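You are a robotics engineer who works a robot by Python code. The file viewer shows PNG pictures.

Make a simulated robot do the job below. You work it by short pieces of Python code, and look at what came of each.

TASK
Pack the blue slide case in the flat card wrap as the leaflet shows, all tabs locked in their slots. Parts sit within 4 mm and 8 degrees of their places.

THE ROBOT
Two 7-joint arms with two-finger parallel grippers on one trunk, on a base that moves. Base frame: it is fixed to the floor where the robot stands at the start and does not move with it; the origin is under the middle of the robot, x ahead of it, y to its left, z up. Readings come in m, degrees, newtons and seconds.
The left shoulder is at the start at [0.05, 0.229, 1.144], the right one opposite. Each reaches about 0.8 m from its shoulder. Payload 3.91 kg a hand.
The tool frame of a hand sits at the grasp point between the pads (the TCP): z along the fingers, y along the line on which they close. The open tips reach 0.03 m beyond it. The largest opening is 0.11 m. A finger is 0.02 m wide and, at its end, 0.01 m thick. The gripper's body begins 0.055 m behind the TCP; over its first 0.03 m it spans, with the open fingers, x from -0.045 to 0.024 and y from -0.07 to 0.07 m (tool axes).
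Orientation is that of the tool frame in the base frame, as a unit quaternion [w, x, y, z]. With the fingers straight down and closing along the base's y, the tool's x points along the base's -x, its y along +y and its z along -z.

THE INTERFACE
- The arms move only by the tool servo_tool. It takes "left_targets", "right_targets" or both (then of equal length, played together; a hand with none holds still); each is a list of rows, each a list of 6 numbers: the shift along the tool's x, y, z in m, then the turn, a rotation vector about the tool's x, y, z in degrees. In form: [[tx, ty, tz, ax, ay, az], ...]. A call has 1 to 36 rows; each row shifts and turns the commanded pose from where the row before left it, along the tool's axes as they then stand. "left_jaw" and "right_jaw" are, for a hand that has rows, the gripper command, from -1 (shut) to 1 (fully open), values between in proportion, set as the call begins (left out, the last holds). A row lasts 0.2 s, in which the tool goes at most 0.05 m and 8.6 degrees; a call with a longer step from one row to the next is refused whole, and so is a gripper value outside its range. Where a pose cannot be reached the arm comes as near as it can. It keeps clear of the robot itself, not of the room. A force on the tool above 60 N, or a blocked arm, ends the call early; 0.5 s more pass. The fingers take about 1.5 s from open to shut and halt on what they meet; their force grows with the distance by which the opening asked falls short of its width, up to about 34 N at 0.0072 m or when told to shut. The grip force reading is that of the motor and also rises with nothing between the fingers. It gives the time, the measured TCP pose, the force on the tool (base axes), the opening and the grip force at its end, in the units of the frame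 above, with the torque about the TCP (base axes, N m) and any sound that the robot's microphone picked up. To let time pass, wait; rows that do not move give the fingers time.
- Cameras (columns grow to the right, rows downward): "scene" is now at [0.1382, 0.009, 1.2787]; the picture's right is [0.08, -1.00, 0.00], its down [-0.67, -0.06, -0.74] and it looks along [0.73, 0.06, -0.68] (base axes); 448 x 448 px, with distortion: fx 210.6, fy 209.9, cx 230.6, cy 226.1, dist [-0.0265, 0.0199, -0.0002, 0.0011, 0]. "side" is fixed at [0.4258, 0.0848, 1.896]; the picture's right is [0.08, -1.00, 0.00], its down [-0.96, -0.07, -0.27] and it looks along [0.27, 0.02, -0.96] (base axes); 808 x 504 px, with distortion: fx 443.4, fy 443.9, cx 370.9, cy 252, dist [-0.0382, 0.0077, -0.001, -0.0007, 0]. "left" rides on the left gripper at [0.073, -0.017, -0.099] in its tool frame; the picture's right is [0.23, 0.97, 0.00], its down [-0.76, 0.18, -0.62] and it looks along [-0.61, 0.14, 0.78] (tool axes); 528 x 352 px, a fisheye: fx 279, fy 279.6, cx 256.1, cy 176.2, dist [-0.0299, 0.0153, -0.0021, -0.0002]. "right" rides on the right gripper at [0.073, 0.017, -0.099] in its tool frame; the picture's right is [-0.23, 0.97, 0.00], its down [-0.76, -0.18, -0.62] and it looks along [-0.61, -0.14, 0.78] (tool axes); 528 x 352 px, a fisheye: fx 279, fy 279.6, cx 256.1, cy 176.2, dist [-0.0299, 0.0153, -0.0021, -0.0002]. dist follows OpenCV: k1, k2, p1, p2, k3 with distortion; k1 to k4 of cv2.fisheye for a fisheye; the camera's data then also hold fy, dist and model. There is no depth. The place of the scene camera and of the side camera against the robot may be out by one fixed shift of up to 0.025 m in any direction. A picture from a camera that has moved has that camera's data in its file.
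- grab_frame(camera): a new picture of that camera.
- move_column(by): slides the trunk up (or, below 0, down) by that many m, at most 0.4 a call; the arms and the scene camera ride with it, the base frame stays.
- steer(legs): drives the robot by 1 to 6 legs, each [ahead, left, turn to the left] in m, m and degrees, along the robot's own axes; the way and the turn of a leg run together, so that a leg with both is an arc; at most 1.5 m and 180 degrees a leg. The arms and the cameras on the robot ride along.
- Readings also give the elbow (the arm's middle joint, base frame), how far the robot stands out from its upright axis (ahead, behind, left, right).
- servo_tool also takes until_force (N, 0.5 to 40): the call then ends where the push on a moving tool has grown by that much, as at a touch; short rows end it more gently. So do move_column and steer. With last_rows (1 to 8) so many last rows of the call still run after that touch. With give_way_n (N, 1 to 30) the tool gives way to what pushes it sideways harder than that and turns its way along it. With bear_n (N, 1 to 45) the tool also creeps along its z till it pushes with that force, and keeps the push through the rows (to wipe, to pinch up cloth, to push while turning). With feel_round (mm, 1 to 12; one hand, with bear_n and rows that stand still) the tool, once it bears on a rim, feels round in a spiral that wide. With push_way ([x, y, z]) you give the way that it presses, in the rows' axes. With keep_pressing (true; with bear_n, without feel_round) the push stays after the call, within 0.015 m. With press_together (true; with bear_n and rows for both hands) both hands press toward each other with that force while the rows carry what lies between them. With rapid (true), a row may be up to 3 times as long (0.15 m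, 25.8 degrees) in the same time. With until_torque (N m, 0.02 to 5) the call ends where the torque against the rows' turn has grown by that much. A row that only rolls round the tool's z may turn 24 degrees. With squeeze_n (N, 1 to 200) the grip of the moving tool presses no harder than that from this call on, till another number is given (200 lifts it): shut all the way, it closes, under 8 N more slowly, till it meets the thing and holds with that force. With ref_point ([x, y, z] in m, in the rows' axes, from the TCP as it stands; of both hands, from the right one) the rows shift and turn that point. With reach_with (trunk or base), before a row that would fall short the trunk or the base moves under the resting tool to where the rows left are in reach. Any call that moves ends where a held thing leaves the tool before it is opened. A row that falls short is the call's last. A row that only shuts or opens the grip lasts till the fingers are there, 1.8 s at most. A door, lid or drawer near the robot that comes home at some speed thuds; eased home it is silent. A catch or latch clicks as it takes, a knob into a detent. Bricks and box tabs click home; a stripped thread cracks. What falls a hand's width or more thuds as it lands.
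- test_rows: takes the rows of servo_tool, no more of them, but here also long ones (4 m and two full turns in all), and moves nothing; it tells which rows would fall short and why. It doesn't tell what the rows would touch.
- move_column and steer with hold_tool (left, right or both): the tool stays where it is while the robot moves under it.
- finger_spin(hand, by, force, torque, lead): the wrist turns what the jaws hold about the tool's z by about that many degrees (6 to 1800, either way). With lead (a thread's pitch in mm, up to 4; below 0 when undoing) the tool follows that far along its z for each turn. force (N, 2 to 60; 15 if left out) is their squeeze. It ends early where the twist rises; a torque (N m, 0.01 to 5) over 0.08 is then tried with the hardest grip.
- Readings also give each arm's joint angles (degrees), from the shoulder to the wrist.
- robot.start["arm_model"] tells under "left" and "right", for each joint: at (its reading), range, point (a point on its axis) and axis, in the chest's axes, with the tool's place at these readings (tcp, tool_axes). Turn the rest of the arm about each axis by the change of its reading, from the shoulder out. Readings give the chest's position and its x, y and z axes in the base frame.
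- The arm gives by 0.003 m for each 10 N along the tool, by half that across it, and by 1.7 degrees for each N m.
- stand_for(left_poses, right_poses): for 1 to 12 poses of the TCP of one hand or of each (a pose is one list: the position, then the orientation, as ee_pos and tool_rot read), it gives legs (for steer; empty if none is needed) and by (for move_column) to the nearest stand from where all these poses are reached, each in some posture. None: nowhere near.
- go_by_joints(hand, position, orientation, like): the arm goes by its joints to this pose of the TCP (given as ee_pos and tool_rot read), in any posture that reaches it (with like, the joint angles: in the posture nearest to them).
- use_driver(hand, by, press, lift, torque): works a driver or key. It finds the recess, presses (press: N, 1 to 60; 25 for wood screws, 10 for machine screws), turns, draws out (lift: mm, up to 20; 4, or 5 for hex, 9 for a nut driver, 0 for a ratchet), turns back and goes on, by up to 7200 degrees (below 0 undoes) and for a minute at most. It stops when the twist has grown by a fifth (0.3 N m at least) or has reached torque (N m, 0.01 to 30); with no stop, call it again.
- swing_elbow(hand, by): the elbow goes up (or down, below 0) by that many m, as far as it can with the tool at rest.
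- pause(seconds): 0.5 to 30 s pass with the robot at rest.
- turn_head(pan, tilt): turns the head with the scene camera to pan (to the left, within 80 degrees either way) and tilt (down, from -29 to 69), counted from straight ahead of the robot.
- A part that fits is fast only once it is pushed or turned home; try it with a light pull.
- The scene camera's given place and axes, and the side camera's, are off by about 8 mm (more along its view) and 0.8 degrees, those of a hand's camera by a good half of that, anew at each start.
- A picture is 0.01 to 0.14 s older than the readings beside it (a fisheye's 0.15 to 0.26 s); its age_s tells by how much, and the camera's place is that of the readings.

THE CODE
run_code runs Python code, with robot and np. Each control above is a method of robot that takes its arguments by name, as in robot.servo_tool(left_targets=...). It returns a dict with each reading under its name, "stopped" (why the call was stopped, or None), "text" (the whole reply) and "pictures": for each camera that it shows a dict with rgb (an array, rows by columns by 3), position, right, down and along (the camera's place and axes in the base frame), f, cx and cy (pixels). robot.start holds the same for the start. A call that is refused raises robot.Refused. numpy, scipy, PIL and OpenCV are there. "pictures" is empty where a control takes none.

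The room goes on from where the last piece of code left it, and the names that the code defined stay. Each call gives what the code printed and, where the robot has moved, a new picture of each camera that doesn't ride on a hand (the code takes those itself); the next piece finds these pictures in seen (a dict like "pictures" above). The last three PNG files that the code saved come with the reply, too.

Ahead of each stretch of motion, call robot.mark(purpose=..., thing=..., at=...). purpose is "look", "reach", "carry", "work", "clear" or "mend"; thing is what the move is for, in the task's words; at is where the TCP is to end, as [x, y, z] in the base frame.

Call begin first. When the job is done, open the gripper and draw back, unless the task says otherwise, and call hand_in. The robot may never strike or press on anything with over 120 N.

Request:
begin()

```text
The code runs in /workdir/runs/start0.
clock: 0.0
left_ee_pos: [0.3557, 0.2167, 1.1408]
left_tool_rot: [0.0, 0.0, 1.0, 0.001]
left_ft_force: [1.2, -0.1, -0.5]
left_torque: [0.02, 0.03, 0.0]
left_finger_gap: 0.1102
left_grasp_force: 0.1
left_joint angles: [102.9, 52.6, -67.5, 115.8, 113.1, -115.1, 70.1]
left_elbow: [0.2467, 0.4632, 1.1966]
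right_ee_pos: [0.4025, -0.11, 1.2154]
right_tool_rot: [0.0, 0.001, 1.0, -0.001]
right_ft_force: [-0.3, -0.4, -0.5]
right_torque: [0.03, -0.01, -0.01]
right_finger_gap: 0.1101
right_grasp_force: 0.1
right_joint angles: [123.1, 29.5, -85.2, 91.4, -59.2, 109.0, -111.4]
right_elbow: [0.2824, -0.3655, 1.297]
trunk travel left (down, up): [-0.364, 0.139]
robot x, y, heading: [-0.0001, 0.0006, 0.0]
stands out: [0.447, 0.295, 0.532, 0.427]
chest position: [-0.0, 0.0001, 1.1439]
chest axes: [[1.0, 0.0, 0.0], [0.0, 1.0, 0.0], [0.0, 0.0, 1.0]]
head pan, tilt: [4.7, 42.6]
at 0 s; pictures: scene, side
```

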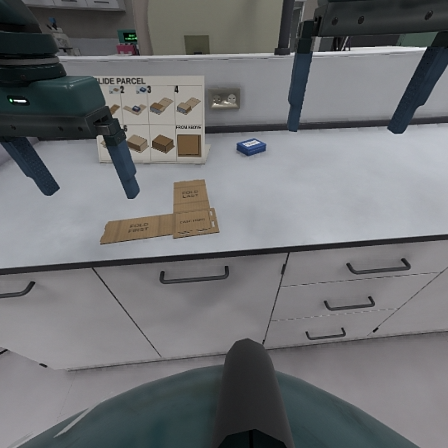

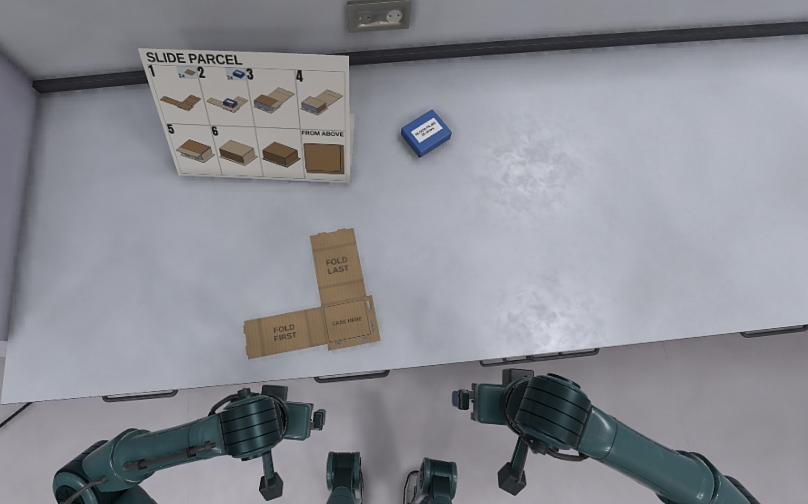

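```python
from PIL import Image
import cv2
print(robot.start.keys())
P=robot.start['pictures']
for k in P: print(k,{a:b for a,b in P[k].items() if a!='rgb'})
def crop(p,box,s,name):
    im=Image.fromarray(p['rgb'] if isinstance(p,dict) else p).crop(box)
    im=im.resize((int(im.width*s),int(im.height*s)),Image.LANCZOS); im.save(name)
crop(P['side'],(130,40,370,190),5,'a.png')
crop(P['side'],(230,215,400,370),6,'b.png')
crop(P['scene'],(85,65,285,255),5,'c.png')
print(robot.start['arm_model'])
```

```text
dict_keys(['stopped', 'text', 'clock', 'left_ee_pos', 'left_tool_rot', 'left_ft_force', 'left_torque', 'left_finger_gap', 'left_grasp_force', 'left_joint angles', 'left_elbow', 'right_ee_pos', 'right_tool_rot', 'right_ft_force', 'right_torque', 'right_finger_gap', 'right_grasp_force', 'right_joint angles', 'right_elbow', 'trunk travel left (down, up)', 'robot x, y, heading', 'stands out', 'chest position', 'chest axes', 'head pan, tilt', 'pictures', 'arm_model'])
scene {'position': array([0.1382, 0.009 , 1.2787]), 'right': array([ 0.0818, -0.9966,  0.    ]), 'down': array([-0.6747, -0.0554, -0.736 ]), 'along': array([ 0.7335,  0.0602, -0.677 ]), 'f': 210.6, 'cx': 230.6, 'cy': 226.1, 'fy': 209.9, 'dist': array([-0.0265,  0.0199, -0.0002,  0.0011,  0.    ]), 'model': 'radial', 'age_s': 0.032}
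right {'position': array([ 0.329 , -0.0937,  1.3154]), 'right': array([2.277e-01, 9.737e-01, 7.000e-04]), 'down': array([ 0.7604, -0.1783,  0.6244]), 'along': array([ 0.6082, -0.1417, -0.7811]), 'f': 279.0, 'cx': 256.1, 'cy': 176.2, 'fy': 279.6, 'dist': array([-0.0299,  0.0153, -0.0021, -0.0002]), 'model': 'fisheye', 'age_s': 0.189}
left {'position': array([0.2803, 0.2   , 1.2395]), 'right': array([-2.268e-01,  9.739e-01, -1.000e-04]), 'down': array([0.7614, 0.1774, 0.6235]), 'along': array([ 0.6072,  0.1414, -0.7819]), 'f': 279.0, 'cx': 256.1, 'cy': 176.2, 'fy': 279.6, 'dist': array([-0.0299,  0.0153, -0.0021, -0.0002]), 'model': 'fisheye', 'age_s': 0.171}
side {'position': array([0.4258, 0.0848, 1.896 ]), 'right': array([ 0.0769, -0.997 ,  0.    ]), 'down': array([-0.9607, -0.0741, -0.2676]), 'along': array([ 0.2668,  0.0206, -0.9635]), 'f': 443.4, 'cx': 370.9, 'cy': 252.0, 'fy': 443.9, 'dist': array([-0.0382,  0.0077, -0.001 , -0.0007,  0.    ]), 'model': 'radial', 'age_s': 0.033}
{'left': {'at': [102.85, 52.57, -67.5, 115.84, 113.12, -115.06, 70.1], 'range': [[-66.0, 170.0], [-23.0, 147.0], [-147.0, 147.0], [2.0, 144.0], [-164.0, 164.0], [-115.0, 115.0], [-172.0, 172.0]], 'point': [[0.05, 0.1646, 0.0], [0.05, 0.229, 0.0], [0.1051, 0.3028, 0.0126], [0.2463, 0.4639, 0.0526], [0.2921, 0.3916, 0.1004], [0.3551, 0.2179, 0.1869], [0.3551, 0.2179, 0.1319]], 'axis': [[0.0, -1.0, 0.0], [-0.2225, 0.0, 0.9749], [-0.5926, -0.7941, -0.1352], [0.5018, -0.2326, -0.8331], [-0.3088, 0.8515, -0.4238], [-0.9401, -0.3409, 0.0002], [0.0001, 0.0003, 1.0]], 'slides': [False, False, False, False, False, False, False], 'tcp': [0.3551, 0.2178, -0.0031], 'tool_axes': [[-1.0, -0.0004, 0.0001], [-0.0004, 1.0, -0.0003], [-0.0001, -0.0003, -1.0]]}, 'right': {'at': [123.13, 29.46, -85.22, 91.44, -59.22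, 108.97, -111.43], 'range': [[-66.0, 170.0], [-23.0, 147.0], [-147.0, 147.0], [2.0, 144.0], [-164.0, 164.0], [-115.0, 115.0], [-172.0, 172.0]], 'point': [[0.05, -0.1646, 0.0], [0.05, -0.229, 0.0], [0.1178, -0.2747, 0.0443], [0.2833, -0.3641, 0.1543], [0.3314, -0.2891, 0.1952], [0.4021, -0.1096, 0.2616], [0.4021, -0.1096, 0.2066]], 'axis': [[0.0, -1.0, 0.0], [0.5466, 0.0, -0.8374], [0.7291, -0.4919, 0.4759], [-0.579, -0.0725, 0.8121], [0.3466, 0.8797, 0.3256], [-0.9304, 0.3666, -0.0003], [0.0005, 0.0004, -1.0]], 'slides': [False, False, False, False, False, False, False], 'tcp': [0.4021, -0.1095, 0.0716], 'tool_axes': [[-1.0, 0.0014, -0.0005], [0.0014, 1.0, 0.0004], [0.0005, 0.0004, -1.0]]}}
at 0 s; pictures: a.png, b.png, c.png
```

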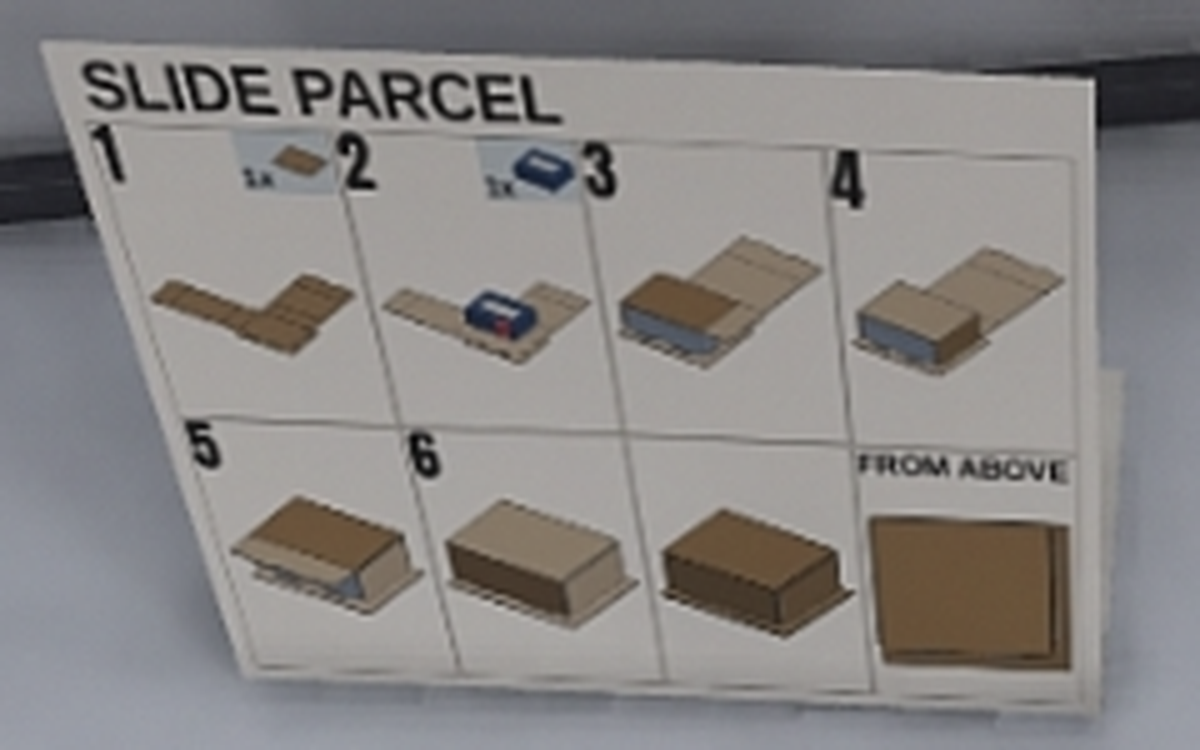

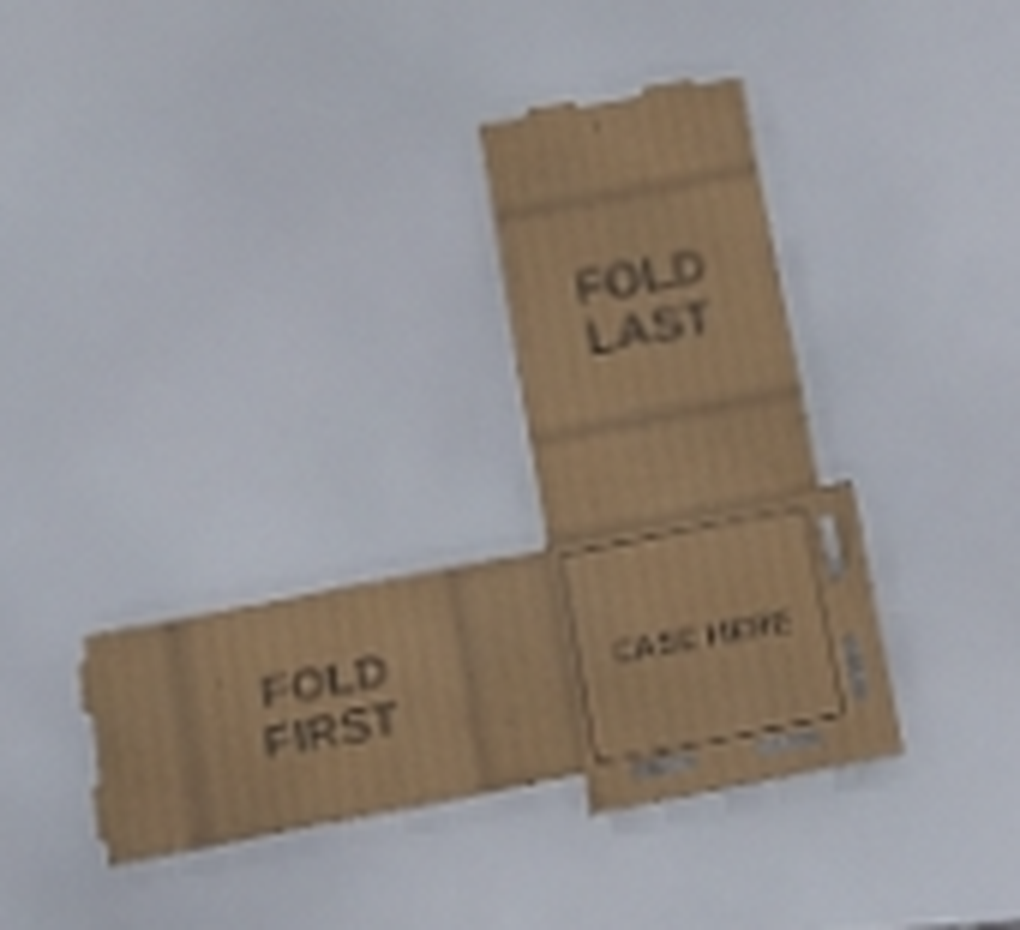

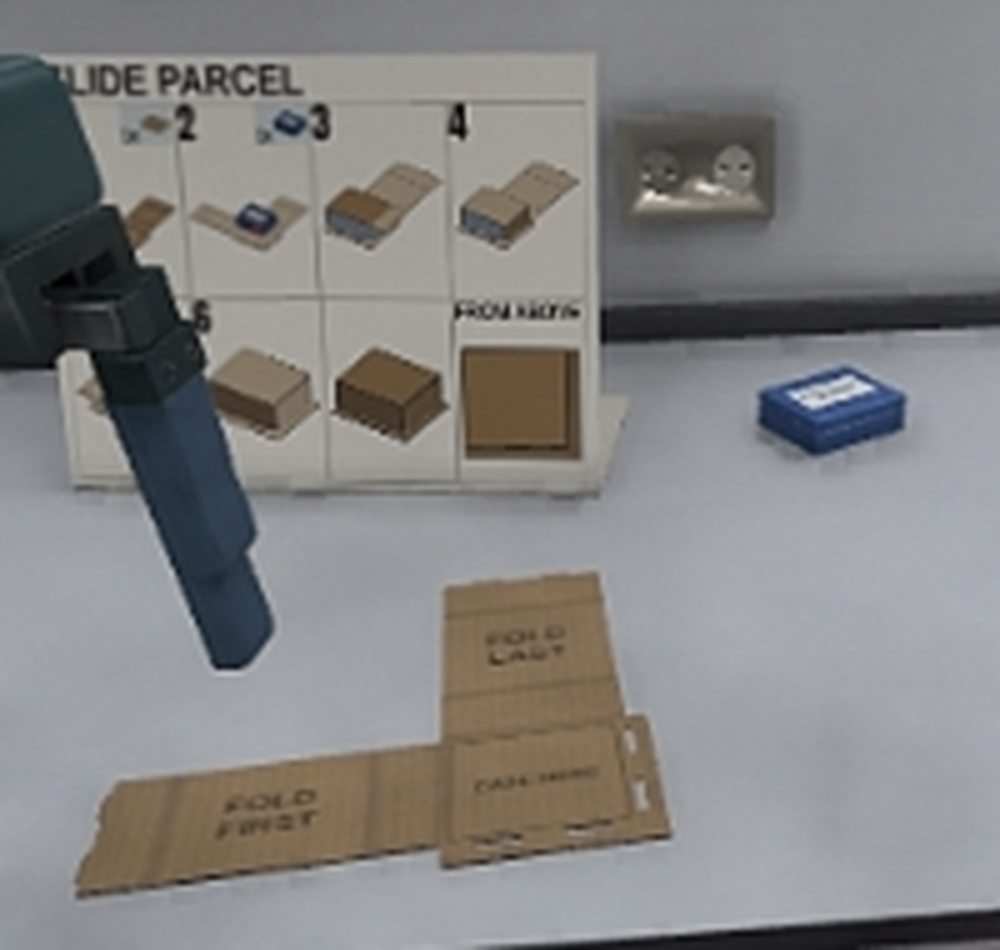

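```python
crop(P['left'],(0,0,528,352),2.5,'a.png')
crop(P['right'],(0,0,528,352),2.5,'b.png')
```

```text
at 0 s; pictures: a.png, b.png
```

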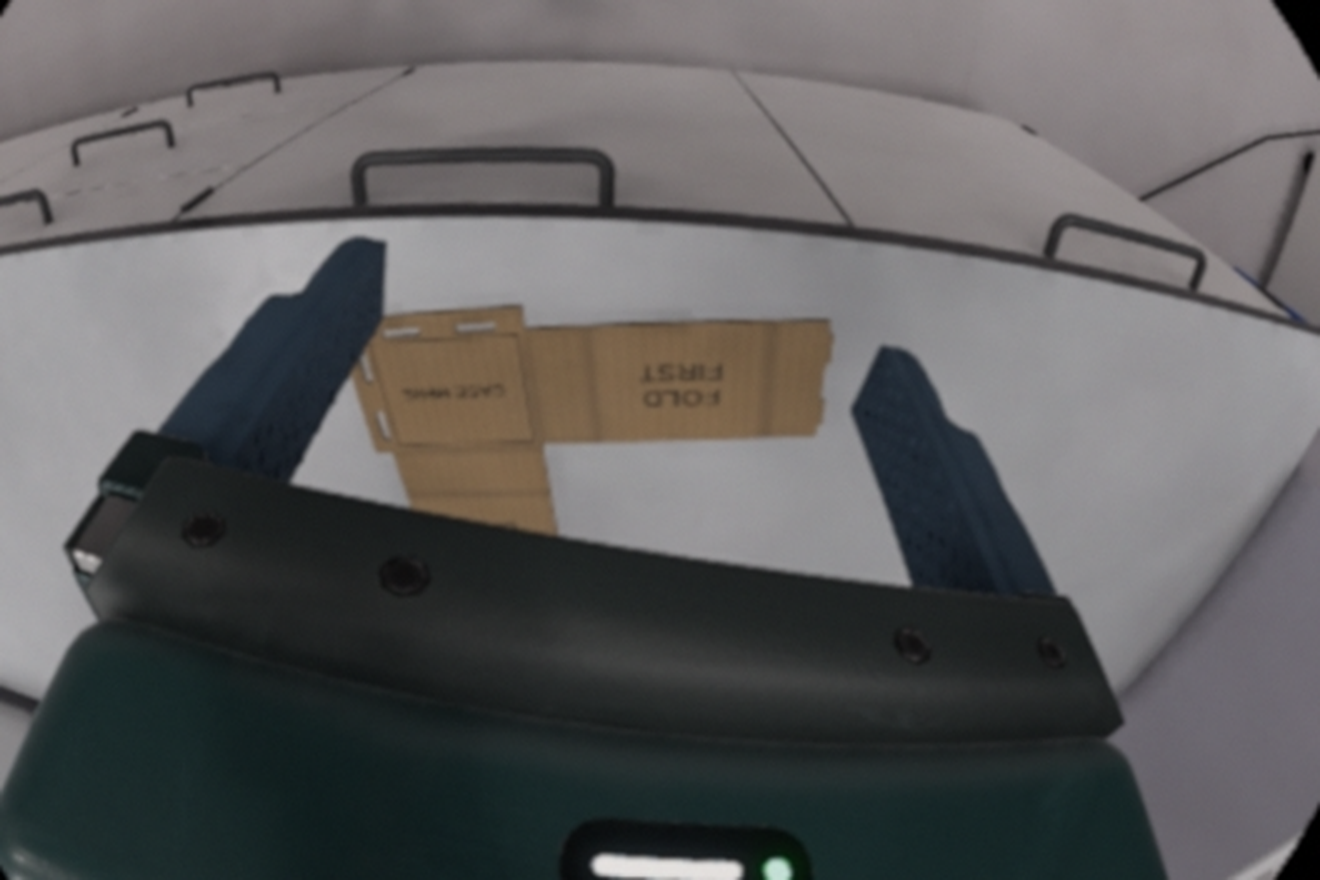

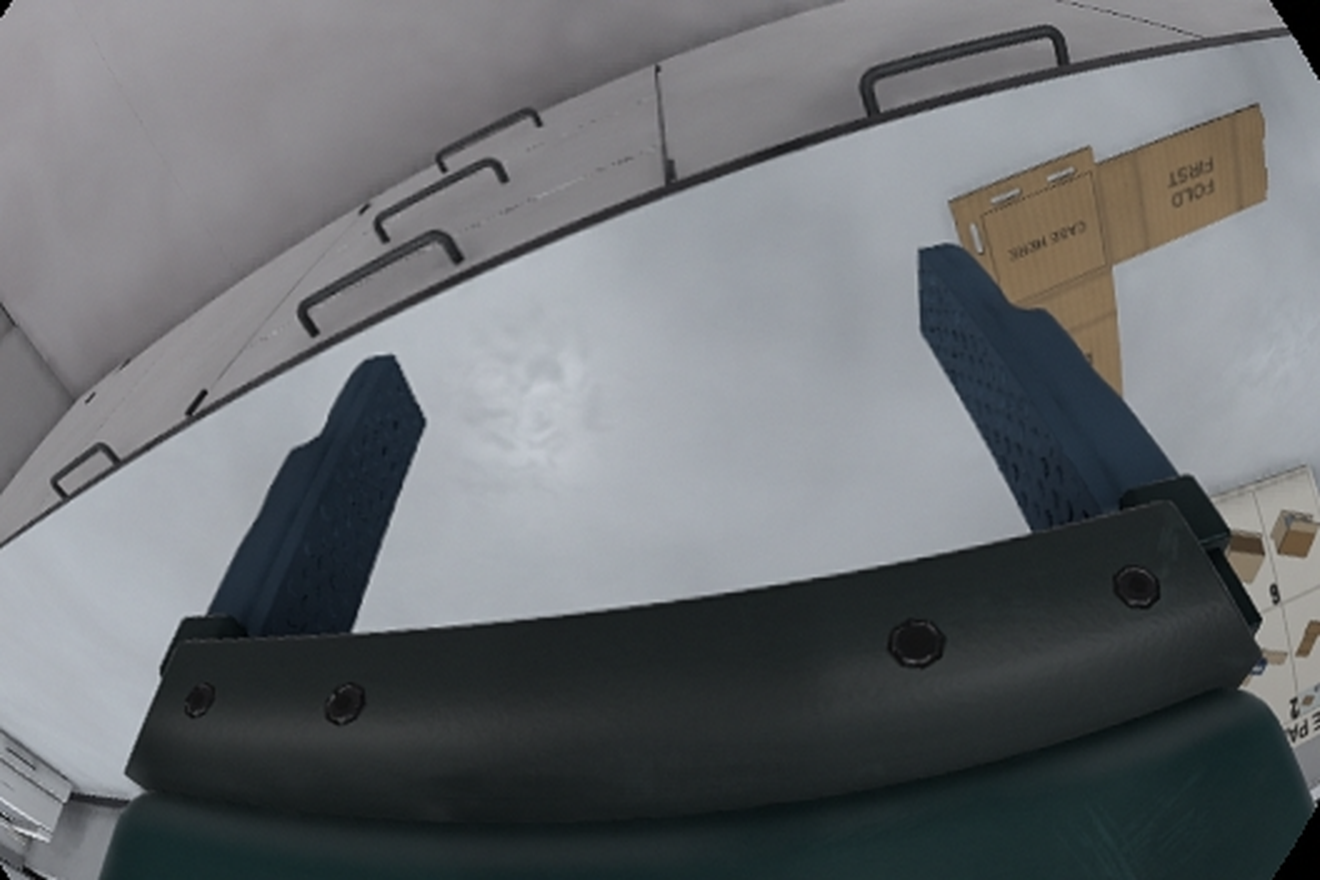

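```python
from scipy.spatial.transform import Rotation as Rot
from scipy.optimize import least_squares
np.set_printoptions(precision=4,suppress=True,linewidth=160)
def Kof(p): return np.array([[p['f'],0,p['cx']],[0,p.get('fy',p['f']),p['cy']],[0,0,1.]])
def Rof(p):
    R=np.array([p['right'],p['down'],p['along']],float).T
    u,s,v=np.linalg.svd(R); return u@v
def ray(p,uv):
    a=np.array([[uv]],float)
    if p['model']=='fisheye': n=cv2.fisheye.undistortPoints(a,Kof(p),np.array(p['dist'],float))[0,0]
    else: n=cv2.undistortPoints(a,Kof(p),np.array(p['dist'],float))[0,0]
    d=Rof(p)@np.array([n[0],n[1],1]); return np.array(p['position'],float),d/np.linalg.norm(d)
def proj(p,X):
    X=np.atleast_2d(np.array(X,float)); c=(X-np.array(p['position']))@Rof(p)
    if p['model']=='fisheye':
        r=np.hypot(c[:,0],c[:,1])+1e-12; th=np.arctan2(r,c[:,2]); k=p['dist']
        td=th*(1+k[0]*th**2+k[1]*th**4+k[2]*th**6+k[3]*th**8)
        return np.c_[p['cx']+p['f']*td*c[:,0]/r,p['cy']+p['fy']*td*c[:,1]/r]
    return cv2.projectPoints(c.reshape(-1,1,3),np.zeros(3),np.zeros(3),Kof(p),np.array(p['dist'],float))[0][:,0]
def onz(p,uv,z):
    o,d=ray(p,uv); return o+d*(z-o[2])/d[2]
def tri(obs):
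    A=np.zeros((3,3));b=np.zeros(3);rs=[ray(p,uv) for p,uv in obs]
    for o,d in rs:
        M=np.eye(3)-np.outer(d,d);A+=M;b+=M@o
    X=np.linalg.solve(A,b)
    return X,[round(1000*np.linalg.norm(np.cross(X-o,d)),1) for o,d in rs]
def un(uv,o,s): return (o[0]+(uv[0]+.5)/s-.5,o[1]+(uv[1]+.5)/s-.5)
obs0={'side':{k:un(v,(230,215),6) for k,v in dict(NR=(902,750),NL=(590,813),FR=(850,482),IN=(548,548),E1F=(85,637),E1N=(108,865),E2L=(481,127),E2R=(742,78)).items()},
'scene':{k:un(v,(85,65),5) for k,v in dict(NR=(672,835),NL=(442,866),FR=(648,715),IN=(442,744),E1F=(120,782),E1N=(77,893),E2L=(445,587),E2R=(598,572)).items()},
'left':{k:un(v,(0,0),2.5) for k,v in dict(NL=(522,305),IN=(543,443),E1N=(829,319),E1F=(815,434),FR=(377,451)).items()},
'right':{k:un(v,(0,0),2.5) for k,v in dict(NR=(948,201),NL=(1090,146),IN=(1112,266),E1N=(1258,103),E1F=(1264,201)).items()}}
for k in obs0['side']:
    print(k,*tri([(P[c],obs0[c][k]) for c in obs0 if k in obs0[c]]))
    if k in obs0['left'] and k in obs0['right']: print('   hands',*tri([(P[c],obs0[c][k]) for c in ['left','right']]))
crop(P['side'],(390,100,465,170),12,'a.png')
crop(P['scene'],(228,128,278,168),18,'b.png')
crop(P['side'],(195,62,300,122),12,'c.png')
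```

```text
NR [0.4991 0.0681 0.9203] [np.float64(3.4), np.float64(3.8), np.float64(5.5)]
NL [0.4671 0.1773 0.9168] [np.float64(5.3), np.float64(8.6), np.float64(9.4), np.float64(1.4)]
   hands [0.4629 0.1776 0.913 ] [np.float64(4.0), np.float64(4.0)]
FR [0.5961 0.0947 0.9115] [np.float64(3.8), np.float64(8.8), np.float64(10.9)]
IN [0.5613 0.2039 0.9138] [np.float64(4.9), np.float64(7.7), np.float64(10.5), np.float64(2.5)]
   hands [0.5549 0.203  0.9136] [np.float64(5.4), np.float64(5.4)]
E1F [0.5169 0.3676 0.9135] [np.float64(6.5), np.float64(9.1), np.float64(11.3), np.float64(3.4)]
   hands [0.5087 0.362  0.9174] [np.float64(6.3), np.float64(6.3)]
E1N [0.4359 0.3443 0.9172] [np.float64(8.2), np.float64(9.0), np.float64(10.1), np.float64(2.8)]
   hands [0.4282 0.337  0.9229] [np.float64(4.3), np.float64(4.3)]
E2L [0.7249 0.2472 0.9196] [np.float64(2.4), np.float64(2.4)]
E2R [0.7519 0.1495 0.9196] [np.float64(1.6), np.float64(1.6)]
at 0 s; pictures: a.png, b.png, c.png
```

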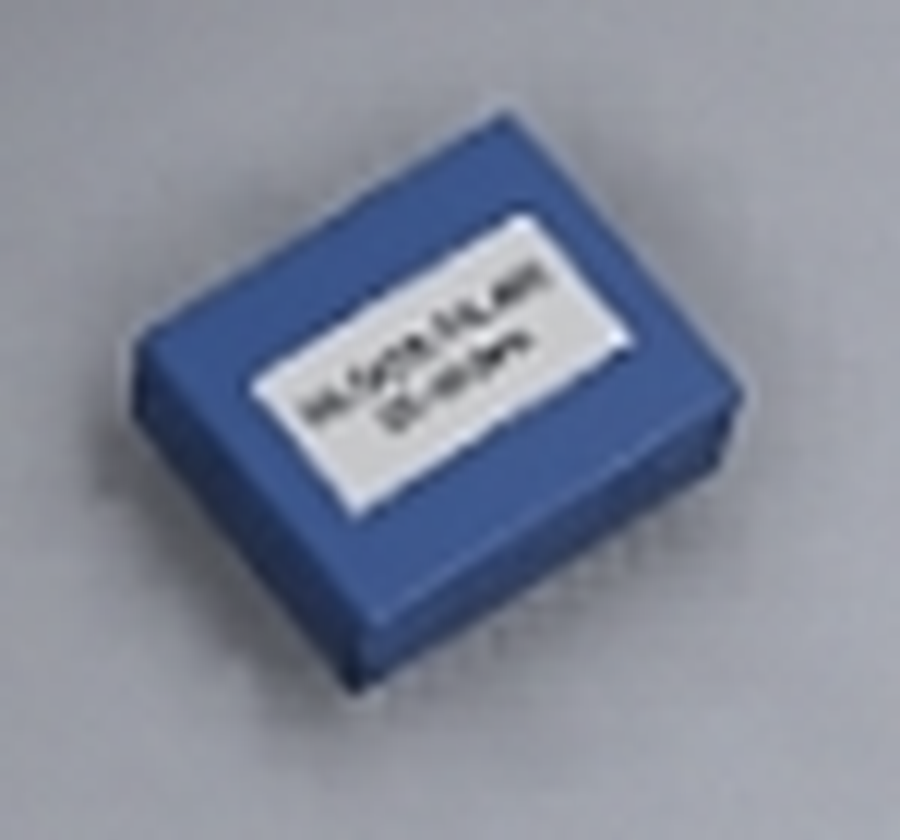

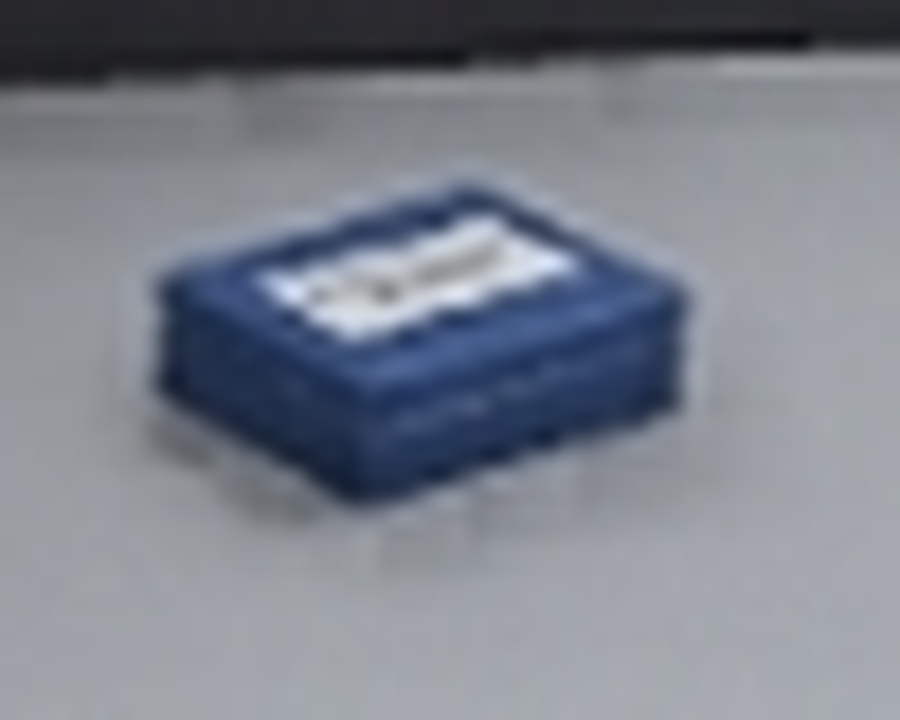

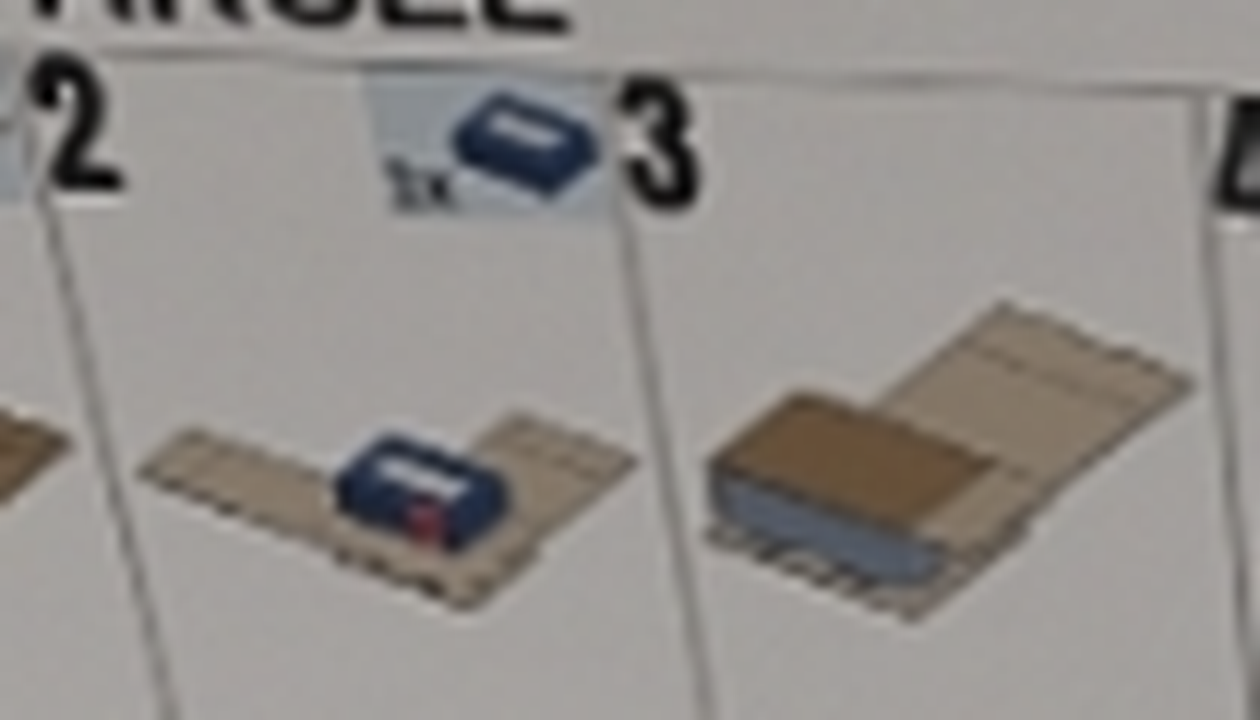

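```python
def grab(cam,n=1):
    ps=[robot.grab_frame(camera=cam)['pictures'][cam] for i in range(n)]
    p=dict(ps[-1]); p['rgb']=np.mean([q['rgb'] for q in ps],0).round().astype(np.uint8); return p
A0={c:grab(c,6) for c in ['side','scene','left','right']}
def rect(p,O,ex,ey,xr,yr,res,name=None,grid=0.01):
    xs=np.arange(xr[0],xr[1],res); ys=np.arange(yr[1],yr[0],-res)
    X,Y=np.meshgrid(xs,ys); W=np.array(O)+X.reshape(-1,1)*ex+Y.reshape(-1,1)*ey
    uv=proj(p,W).astype(np.float32)
    im=cv2.remap(p['rgb'],uv[:,0].reshape(X.shape),uv[:,1].reshape(X.shape),cv2.INTER_CUBIC)
    if grid:
        for i in range(int(np.ceil(xr[0]/grid)),int(xr[1]/grid)+1):
            c=int(round((i*grid-xr[0])/res)); cv2.line(im,(c,0),(c,8),(255,0,0),1)
            if i%2==0: cv2.putText(im,str(int(round(i*grid*1000))),(c-12,22),0,0.4,(255,0,0),1)
            for j in range(int(np.ceil(yr[0]/grid)),int(yr[1]/grid)+1):
                r=int(round((yr[1]-j*grid)/res)); cv2.circle(im,(c,r),1,(255,0,0),-1)
                if i==0 and j%2==0: cv2.putText(im,str(int(round(j*grid*1000))),(2,r+4),0,0.4,(255,0,0),1)
    if name: Image.fromarray(im).save(name)
    return im
for c in obs0:
    print(c,{k:onz(P[c],v,0.915)[:2] for k,v in obs0[c].items()})
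W={k:onz(P['side'],v,0.915) for k,v in obs0['side'].items()}
ex=W['IN']-W['E1F']; ex/=np.linalg.norm(ex); ey=np.cross([0,0,1],ex); print(ex,ey)
rect(A0['side'],W['IN'],ex,ey,(-0.2,0.14),(-0.15,0.19),0.0003,'a.png')
cs={'side':[un(v,(390,100),12) for v in [(138,338),(508,108),(745,390),(370,630),(358,698)]],'scene':[un(v,(228,128),18) for v in [(155,275),(470,175),(692,287),(365,390),(365,508)]]}
for i in range(5): print(tri([(P[c],cs[c][i]) for c in cs]))
crop(A0['scene'],(90,170,230,255),9,'b.png')
crop(A0['right'],(370,30,520,130),9,'c.png')
print(robot.grab_frame(camera='side')['text'])
```

```text
side {'NR': array([0.5015, 0.0709]), 'NL': array([0.4704, 0.1817]), 'FR': array([0.5982, 0.0973]), 'IN': array([0.5649, 0.207 ]), 'E1F': array([0.5187, 0.3737]), 'E1N': array([0.4382, 0.3532]), 'E2L': array([0.7255, 0.2503]), 'E2R': array([0.7531, 0.1513])}
scene {'NR': array([0.5098, 0.0684]), 'NL': array([0.4792, 0.1764]), 'FR': array([0.6056, 0.0938]), 'IN': array([0.5707, 0.2028]), 'E1F': array([0.5257, 0.3644]), 'E1N': array([0.4473, 0.3441]), 'E2L': array([0.733 , 0.2478]), 'E2R': array([0.7603, 0.1497])}
left {'NL': array([0.4574, 0.1769]), 'IN': array([0.547 , 0.2017]), 'E1N': array([0.4272, 0.3384]), 'E1F': array([0.5031, 0.3597]), 'FR': array([0.5781, 0.0971])}
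right {'NR': array([0.4957, 0.0675]), 'NL': array([0.4663, 0.1784]), 'IN': array([0.5601, 0.2058]), 'E1N': array([0.4344, 0.349 ]), 'E1F': array([0.5164, 0.3709])}
[ 0.2673 -0.9636  0.    ] [ 0.9636  0.2673 -0.    ]
(array([1.0038, 0.0569, 0.9479]), [np.float64(0.5), np.float64(0.5)])
(array([ 1.0595, -0.0146,  0.9527]), [np.float64(0.8), np.float64(0.8)])
(array([ 1.0003, -0.0647,  0.9504]), [np.float64(0.8), np.float64(0.8)])
(array([0.9423, 0.0076, 0.948 ]), [np.float64(0.7), np.float64(0.7)])
(array([0.9411, 0.0066, 0.9219]), [np.float64(0.1), np.float64(0.1)])
taken
at 0 s; pictures: a.png, b.png, c.png
```

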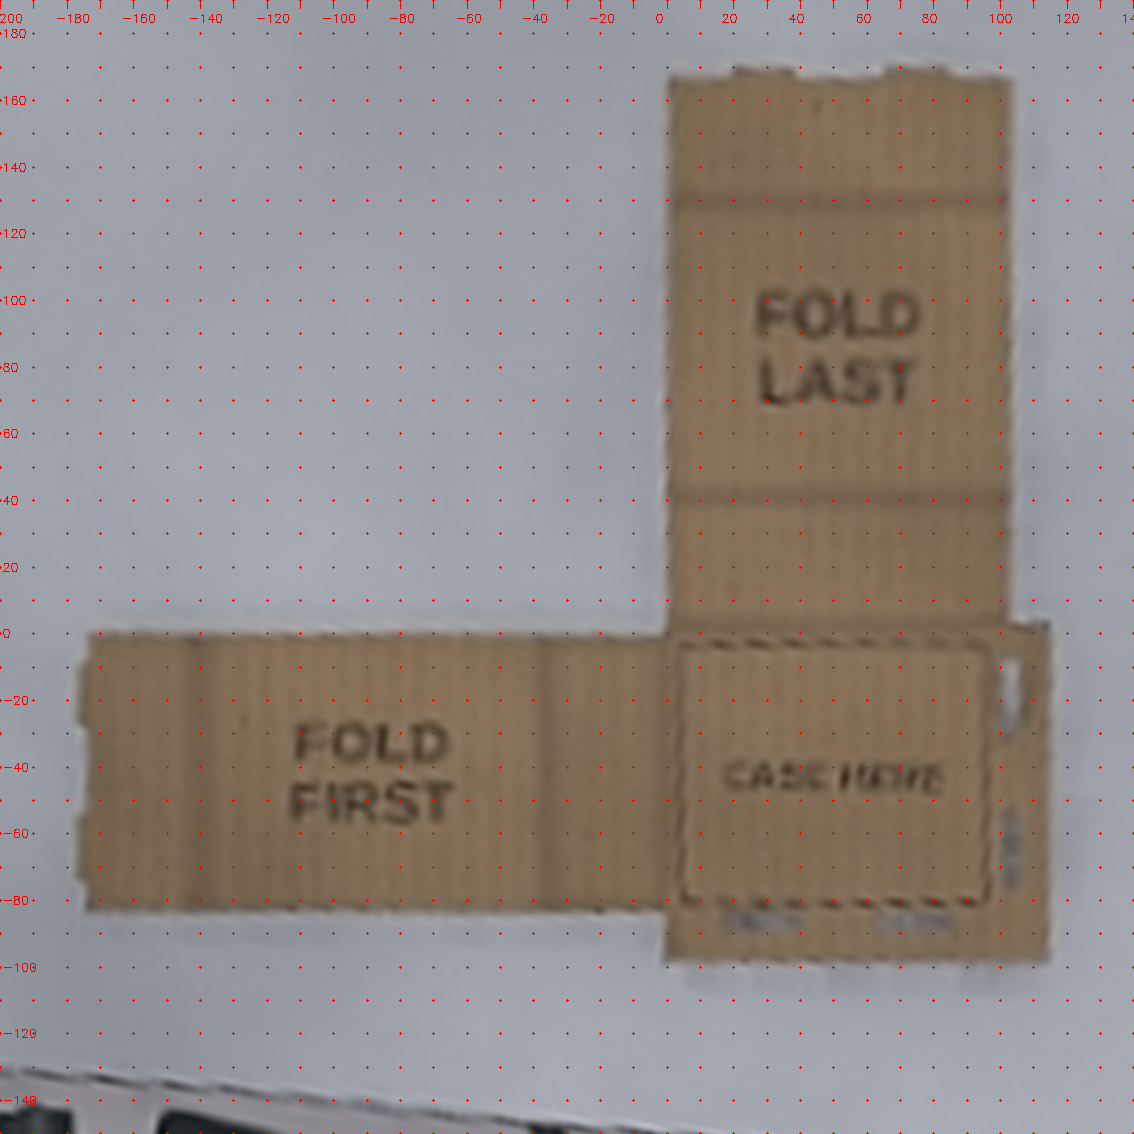

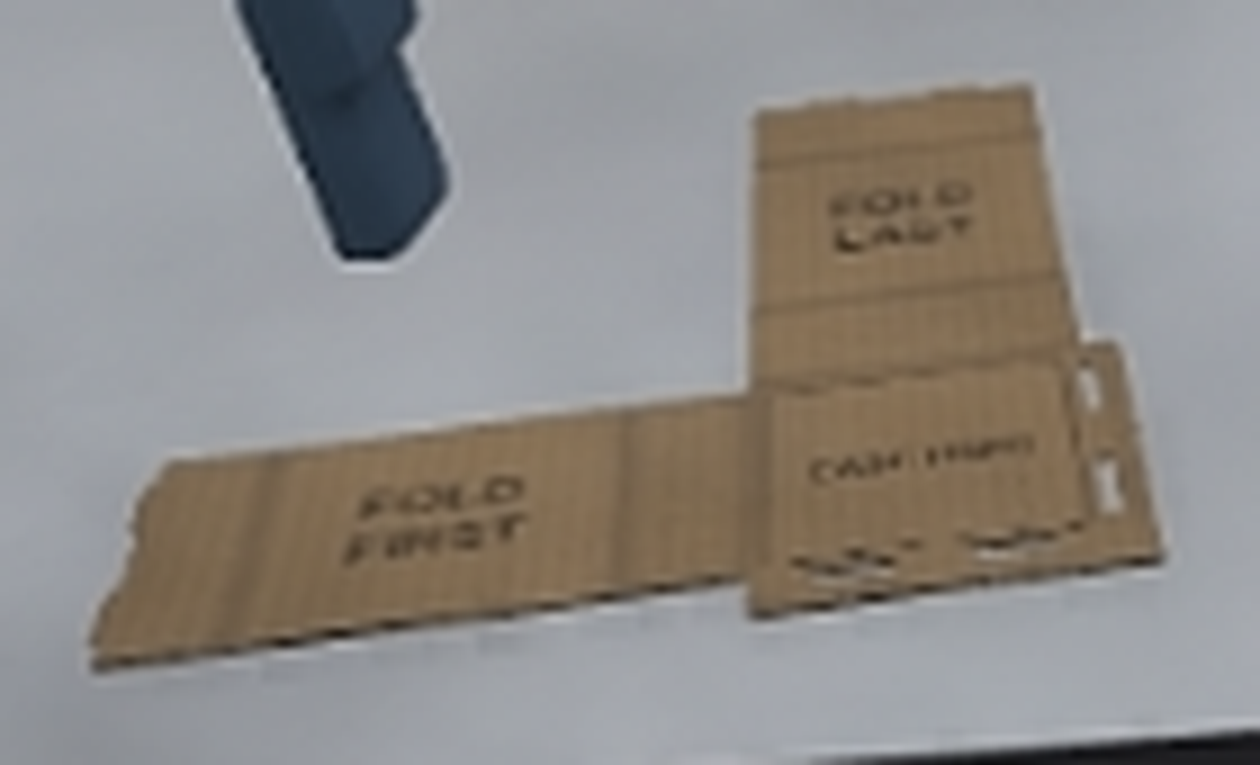

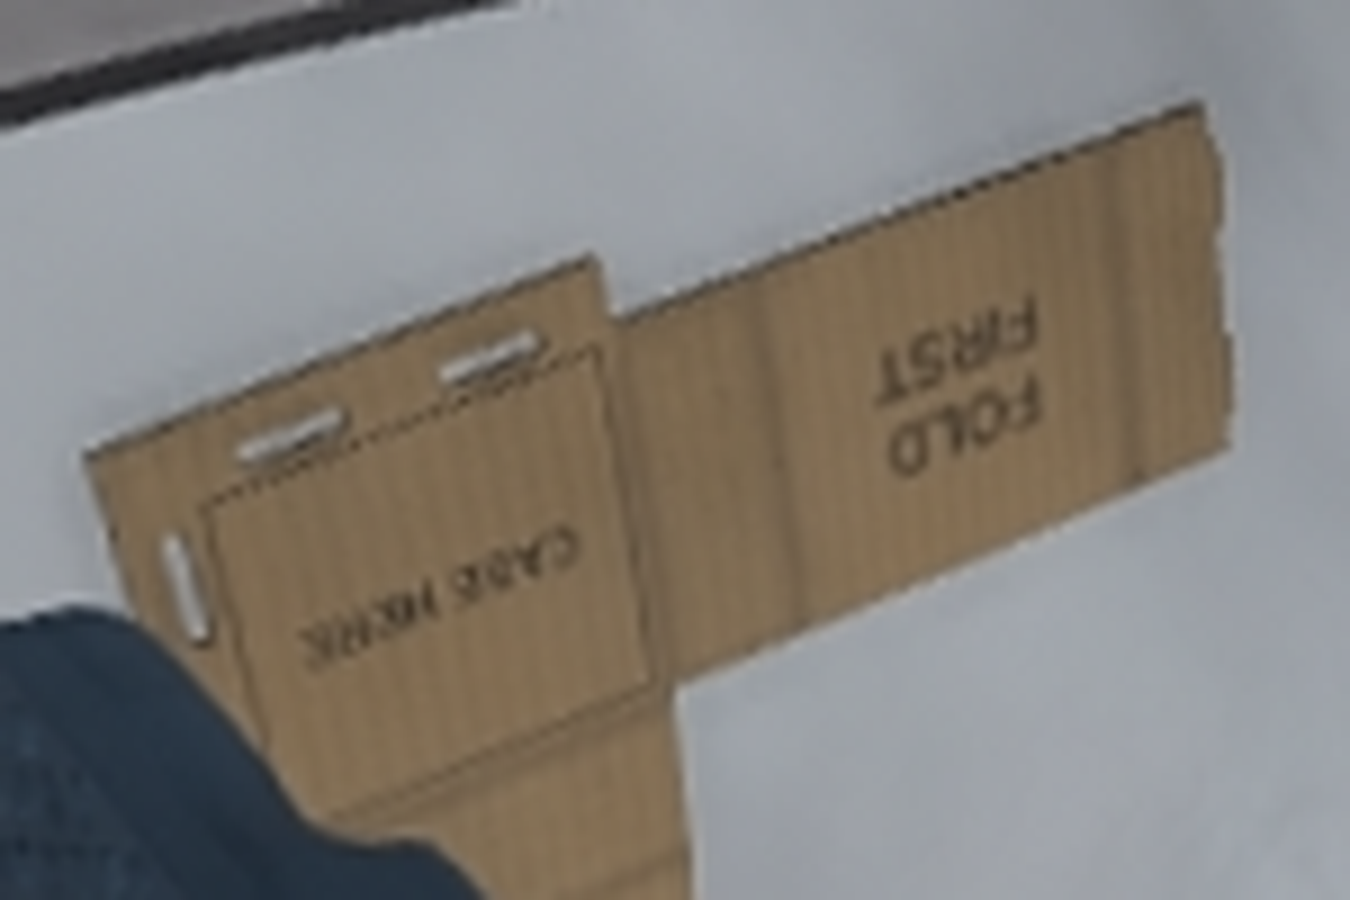

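```python
for uv in [(20,401),(200,387),(400,368),(600,347),(790,328)]: print(onz(P['side'],uv,0.912))
for uv in [(178,176),(350,182),(355,115),(400,60),(700,40)]: print('leaflet/back',onz(P['side'],uv,0.912))
print('leaflet top right',tri([(P['side'],(349,56)),(P['scene'],un((597,55),(85,65),5))]))
print('handle',tri([(P['left'],un((360,155),(0,0),2.5)),(P['right'],un((868,78),(0,0),2.5)),(P['scene'],(227,277))]))
def Rq(q): return Rot.from_quat([q[1],q[2],q[3],q[0]]).as_matrix()
def qR(R):
    q=Rot.from_matrix(R).as_quat(); return [q[3],q[0],q[1],q[2]]
def rv(a,deg): 
    a=np.array(a,float); return Rot.from_rotvec(a/np.linalg.norm(a)*np.radians(deg)).as_matrix()
RD=np.diag([-1.,1,-1]); Z=np.array([0,0,1.])
def ori(head,tilt,roll=0):  # fingers lean by tilt toward heading
    return rv(Z,head)@rv([0,1,0],-tilt)@RD@rv(Z,roll)
for t in [0,15,25,35,45]:
  for roll in [0,180]:
    r=robot.stand_for(right_poses=[[0.995,-0.003,0.95]+qR(ori(38,t,roll))])
    print(t,roll,r['text'] if r else None)
```

```text
[0.3075 0.8335 0.912 ]
[0.3711 0.4475 0.912 ]
[0.4448 0.0234 0.912 ]
[ 0.5207 -0.4136  0.912 ]
[ 0.5923 -0.856   0.912 ]
leaflet/back [0.8533 0.589  0.912 ]
leaflet/back [0.8688 0.1695 0.912 ]
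leaflet/back [1.0529 0.1734 0.912 ]
leaflet/back [1.2272 0.0695 0.912 ]
leaflet/back [ 1.3665 -0.747   0.912 ]
leaflet top right (array([1.0153, 0.1734, 1.1738]), [np.float64(0.6), np.float64(0.6)])
handle (array([0.4256, 0.0462, 0.8314]), [np.float64(10.5), np.float64(1.7), np.float64(9.0)])
0 0 legs: None
by: None
0 180 legs: None
by: None
15 0 legs: [[0.15, -0.075, 0.0], [0.0, 0.0, 90.0]]
by: 0.0
15 180 legs: [[0.15, -0.075, 0.0], [0.0, 0.0, 90.0]]
by: 0.0
25 0 legs: [[0.15, 0.0, 0.0], [0.0, 0.0, 60.0]]
by: 0.0
25 180 legs: [[0.15, 0.0, 0.0], [0.0, 0.0, 60.0]]
by: 0.0
35 0 legs: [[0.15, 0.0, 0.0], [0.0, 0.0, 60.0]]
by: 0.0
35 180 legs: [[0.15, 0.0, 0.0], [0.0, 0.0, 60.0]]
by: 0.0
45 0 legs: [[0.15, 0.0, 0.0], [0.0, 0.0, 60.0]]
by: 0.0
45 180 legs: [[0.15, 0.0, 0.0], [0.0, 0.0, 60.0]]
by: 0.0
at 0 s; pictures: scene, side
```

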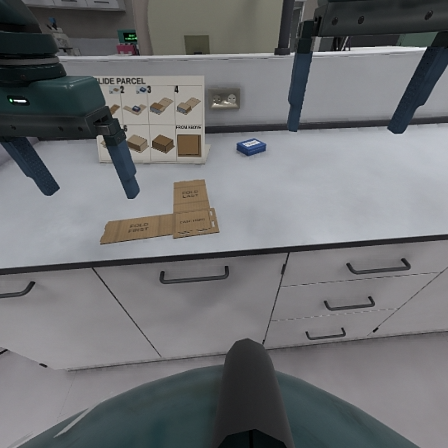

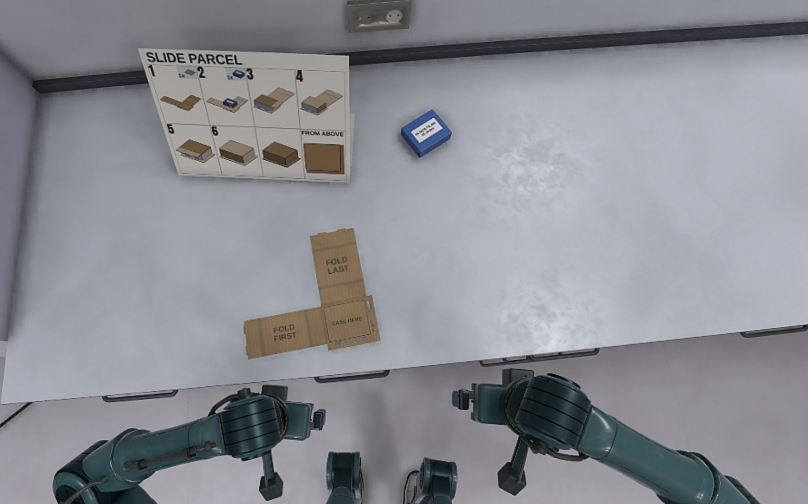

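```python
AM=robot.start['arm_model']
def fk(h,q,allp=False):
    m=AM[h]; R=np.eye(3); t=np.zeros(3); pts=[]
    for i in range(7):
        p=np.array(m['point'][i]); pts.append(R@p+t)
        Ri=rv(m['axis'][i],q[i]-m['at'][i]); t=R@(p-Ri@p)+t; R=R@Ri
    X=R@np.array(m['tcp'])+t; RR=R@np.array(m['tool_axes']).T
    return (X,RR,pts) if allp else (X,RR)
def ik(h,X,R,stand,q0=None):
    Rc=rv(Z,stand[2]); c=np.array([stand[0],stand[1],stand[3]])
    Xc=Rc.T@(np.array(X)-c); Rt=Rc.T@R; rg=np.array(AM[h]['range']); q0=np.array(AM[h]['at'] if q0 is None else q0,float)
    q0=np.clip(q0,rg[:,0]+.5,rg[:,1]-.5)
    def f(q):
        x,r=fk(h,q); mg=np.minimum(q-rg[:,0],rg[:,1]-q)
        return np.r_[(x-Xc)*1000,Rot.from_matrix(r@Rt.T).as_rotvec()*200,np.maximum(0,25-mg)*0.01,(q-q0)*0.001]
    s=least_squares(f,q0,bounds=(rg[:,0],rg[:,1]),max_nfev=60)
    return s.x,np.linalg.norm(s.fun[:6]),np.minimum(s.x-rg[:,0],rg[:,1]-s.x).min()
for st in [(0.12,0.03,40,1.144),(0.12,0.03,50,1.144),(0.12,0.03,60,1.144),(0.10,0.03,55,1.144),(0.14,0.03,40,1.144)]:
    for t in [35,45]:
        q,e,m=ik('right',[0.992,-0.009,0.945],ori(38,t),st); print(st,t,q.round(0),round(e,1),round(m))
crop(A0['side'],(270,340,560,504),4,'a.png')
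for z in [0,0.15,0.3]: print(z,onz(P['side'],(328,452),z),onz(P['side'],(457,460),z))
print('cab bottom',tri([(P['scene'],(162,357)),(P['left'],un((735,70),(0,0),2.5))]),tri([(P['scene'],(264,346)),(P['left'],un((412,68),(0,0),2.5)),(P['right'],un((657,66),(0,0),2.5))]))
```

```text
(0.12, 0.03, 40, 1.144) 35 [  93.   59. -107.   54.  -90.   41. -172.] 42.8 0
(0.12, 0.03, 40, 1.144) 45 [  91.   63. -108.   58.  -90.   29. -172.] 33.3 0
(0.12, 0.03, 50, 1.144) 35 [ 101.   76. -115.   62.  -90.   40. -172.] 38.3 0
(0.12, 0.03, 50, 1.144) 45 [ 102.   79. -119.   66.  -90.   28. -172.] 30.1 0
(0.12, 0.03, 60, 1.144) 35 [  34.   95.  -51.   68.  -90.   39. -172.] 39.3 0
(0.12, 0.03, 60, 1.144) 45 [  57.   97.  -77.   71.  -90.   27. -172.] 32.1 0
(0.1, 0.03, 55, 1.144) 35 [ 109.   81. -125.   61.  -90.   39. -172.] 46.4 0
(0.1, 0.03, 55, 1.144) 45 [ 115.   85. -134.   64.  -90.   27. -172.] 38.2 0
(0.14, 0.03, 40, 1.144) 35 [  94.   62. -107.   59.  -90.   42. -172.] 33.6 0
(0.14, 0.03, 40, 1.144) 45 [  93.   65. -109.   63.  -90.   30. -172.] 24.8 0
0 [0.1156 0.2317 0.    ] [ 0.1243 -0.2811  0.    ]
0.15 [0.1402 0.22   0.15  ] [ 0.1482 -0.2522  0.15  ]
0.3 [0.1647 0.2084 0.3   ] [ 0.172  -0.2232  0.3   ]
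cab bottom (array([0.3979, 0.3571, 0.1874]), [np.float64(13.9), np.float64(13.9)]) (array([ 0.4772, -0.1064,  0.2194]), [np.float64(11.5), np.float64(9.1), np.float64(3.7)])
at 0 s; pictures: a.png
```

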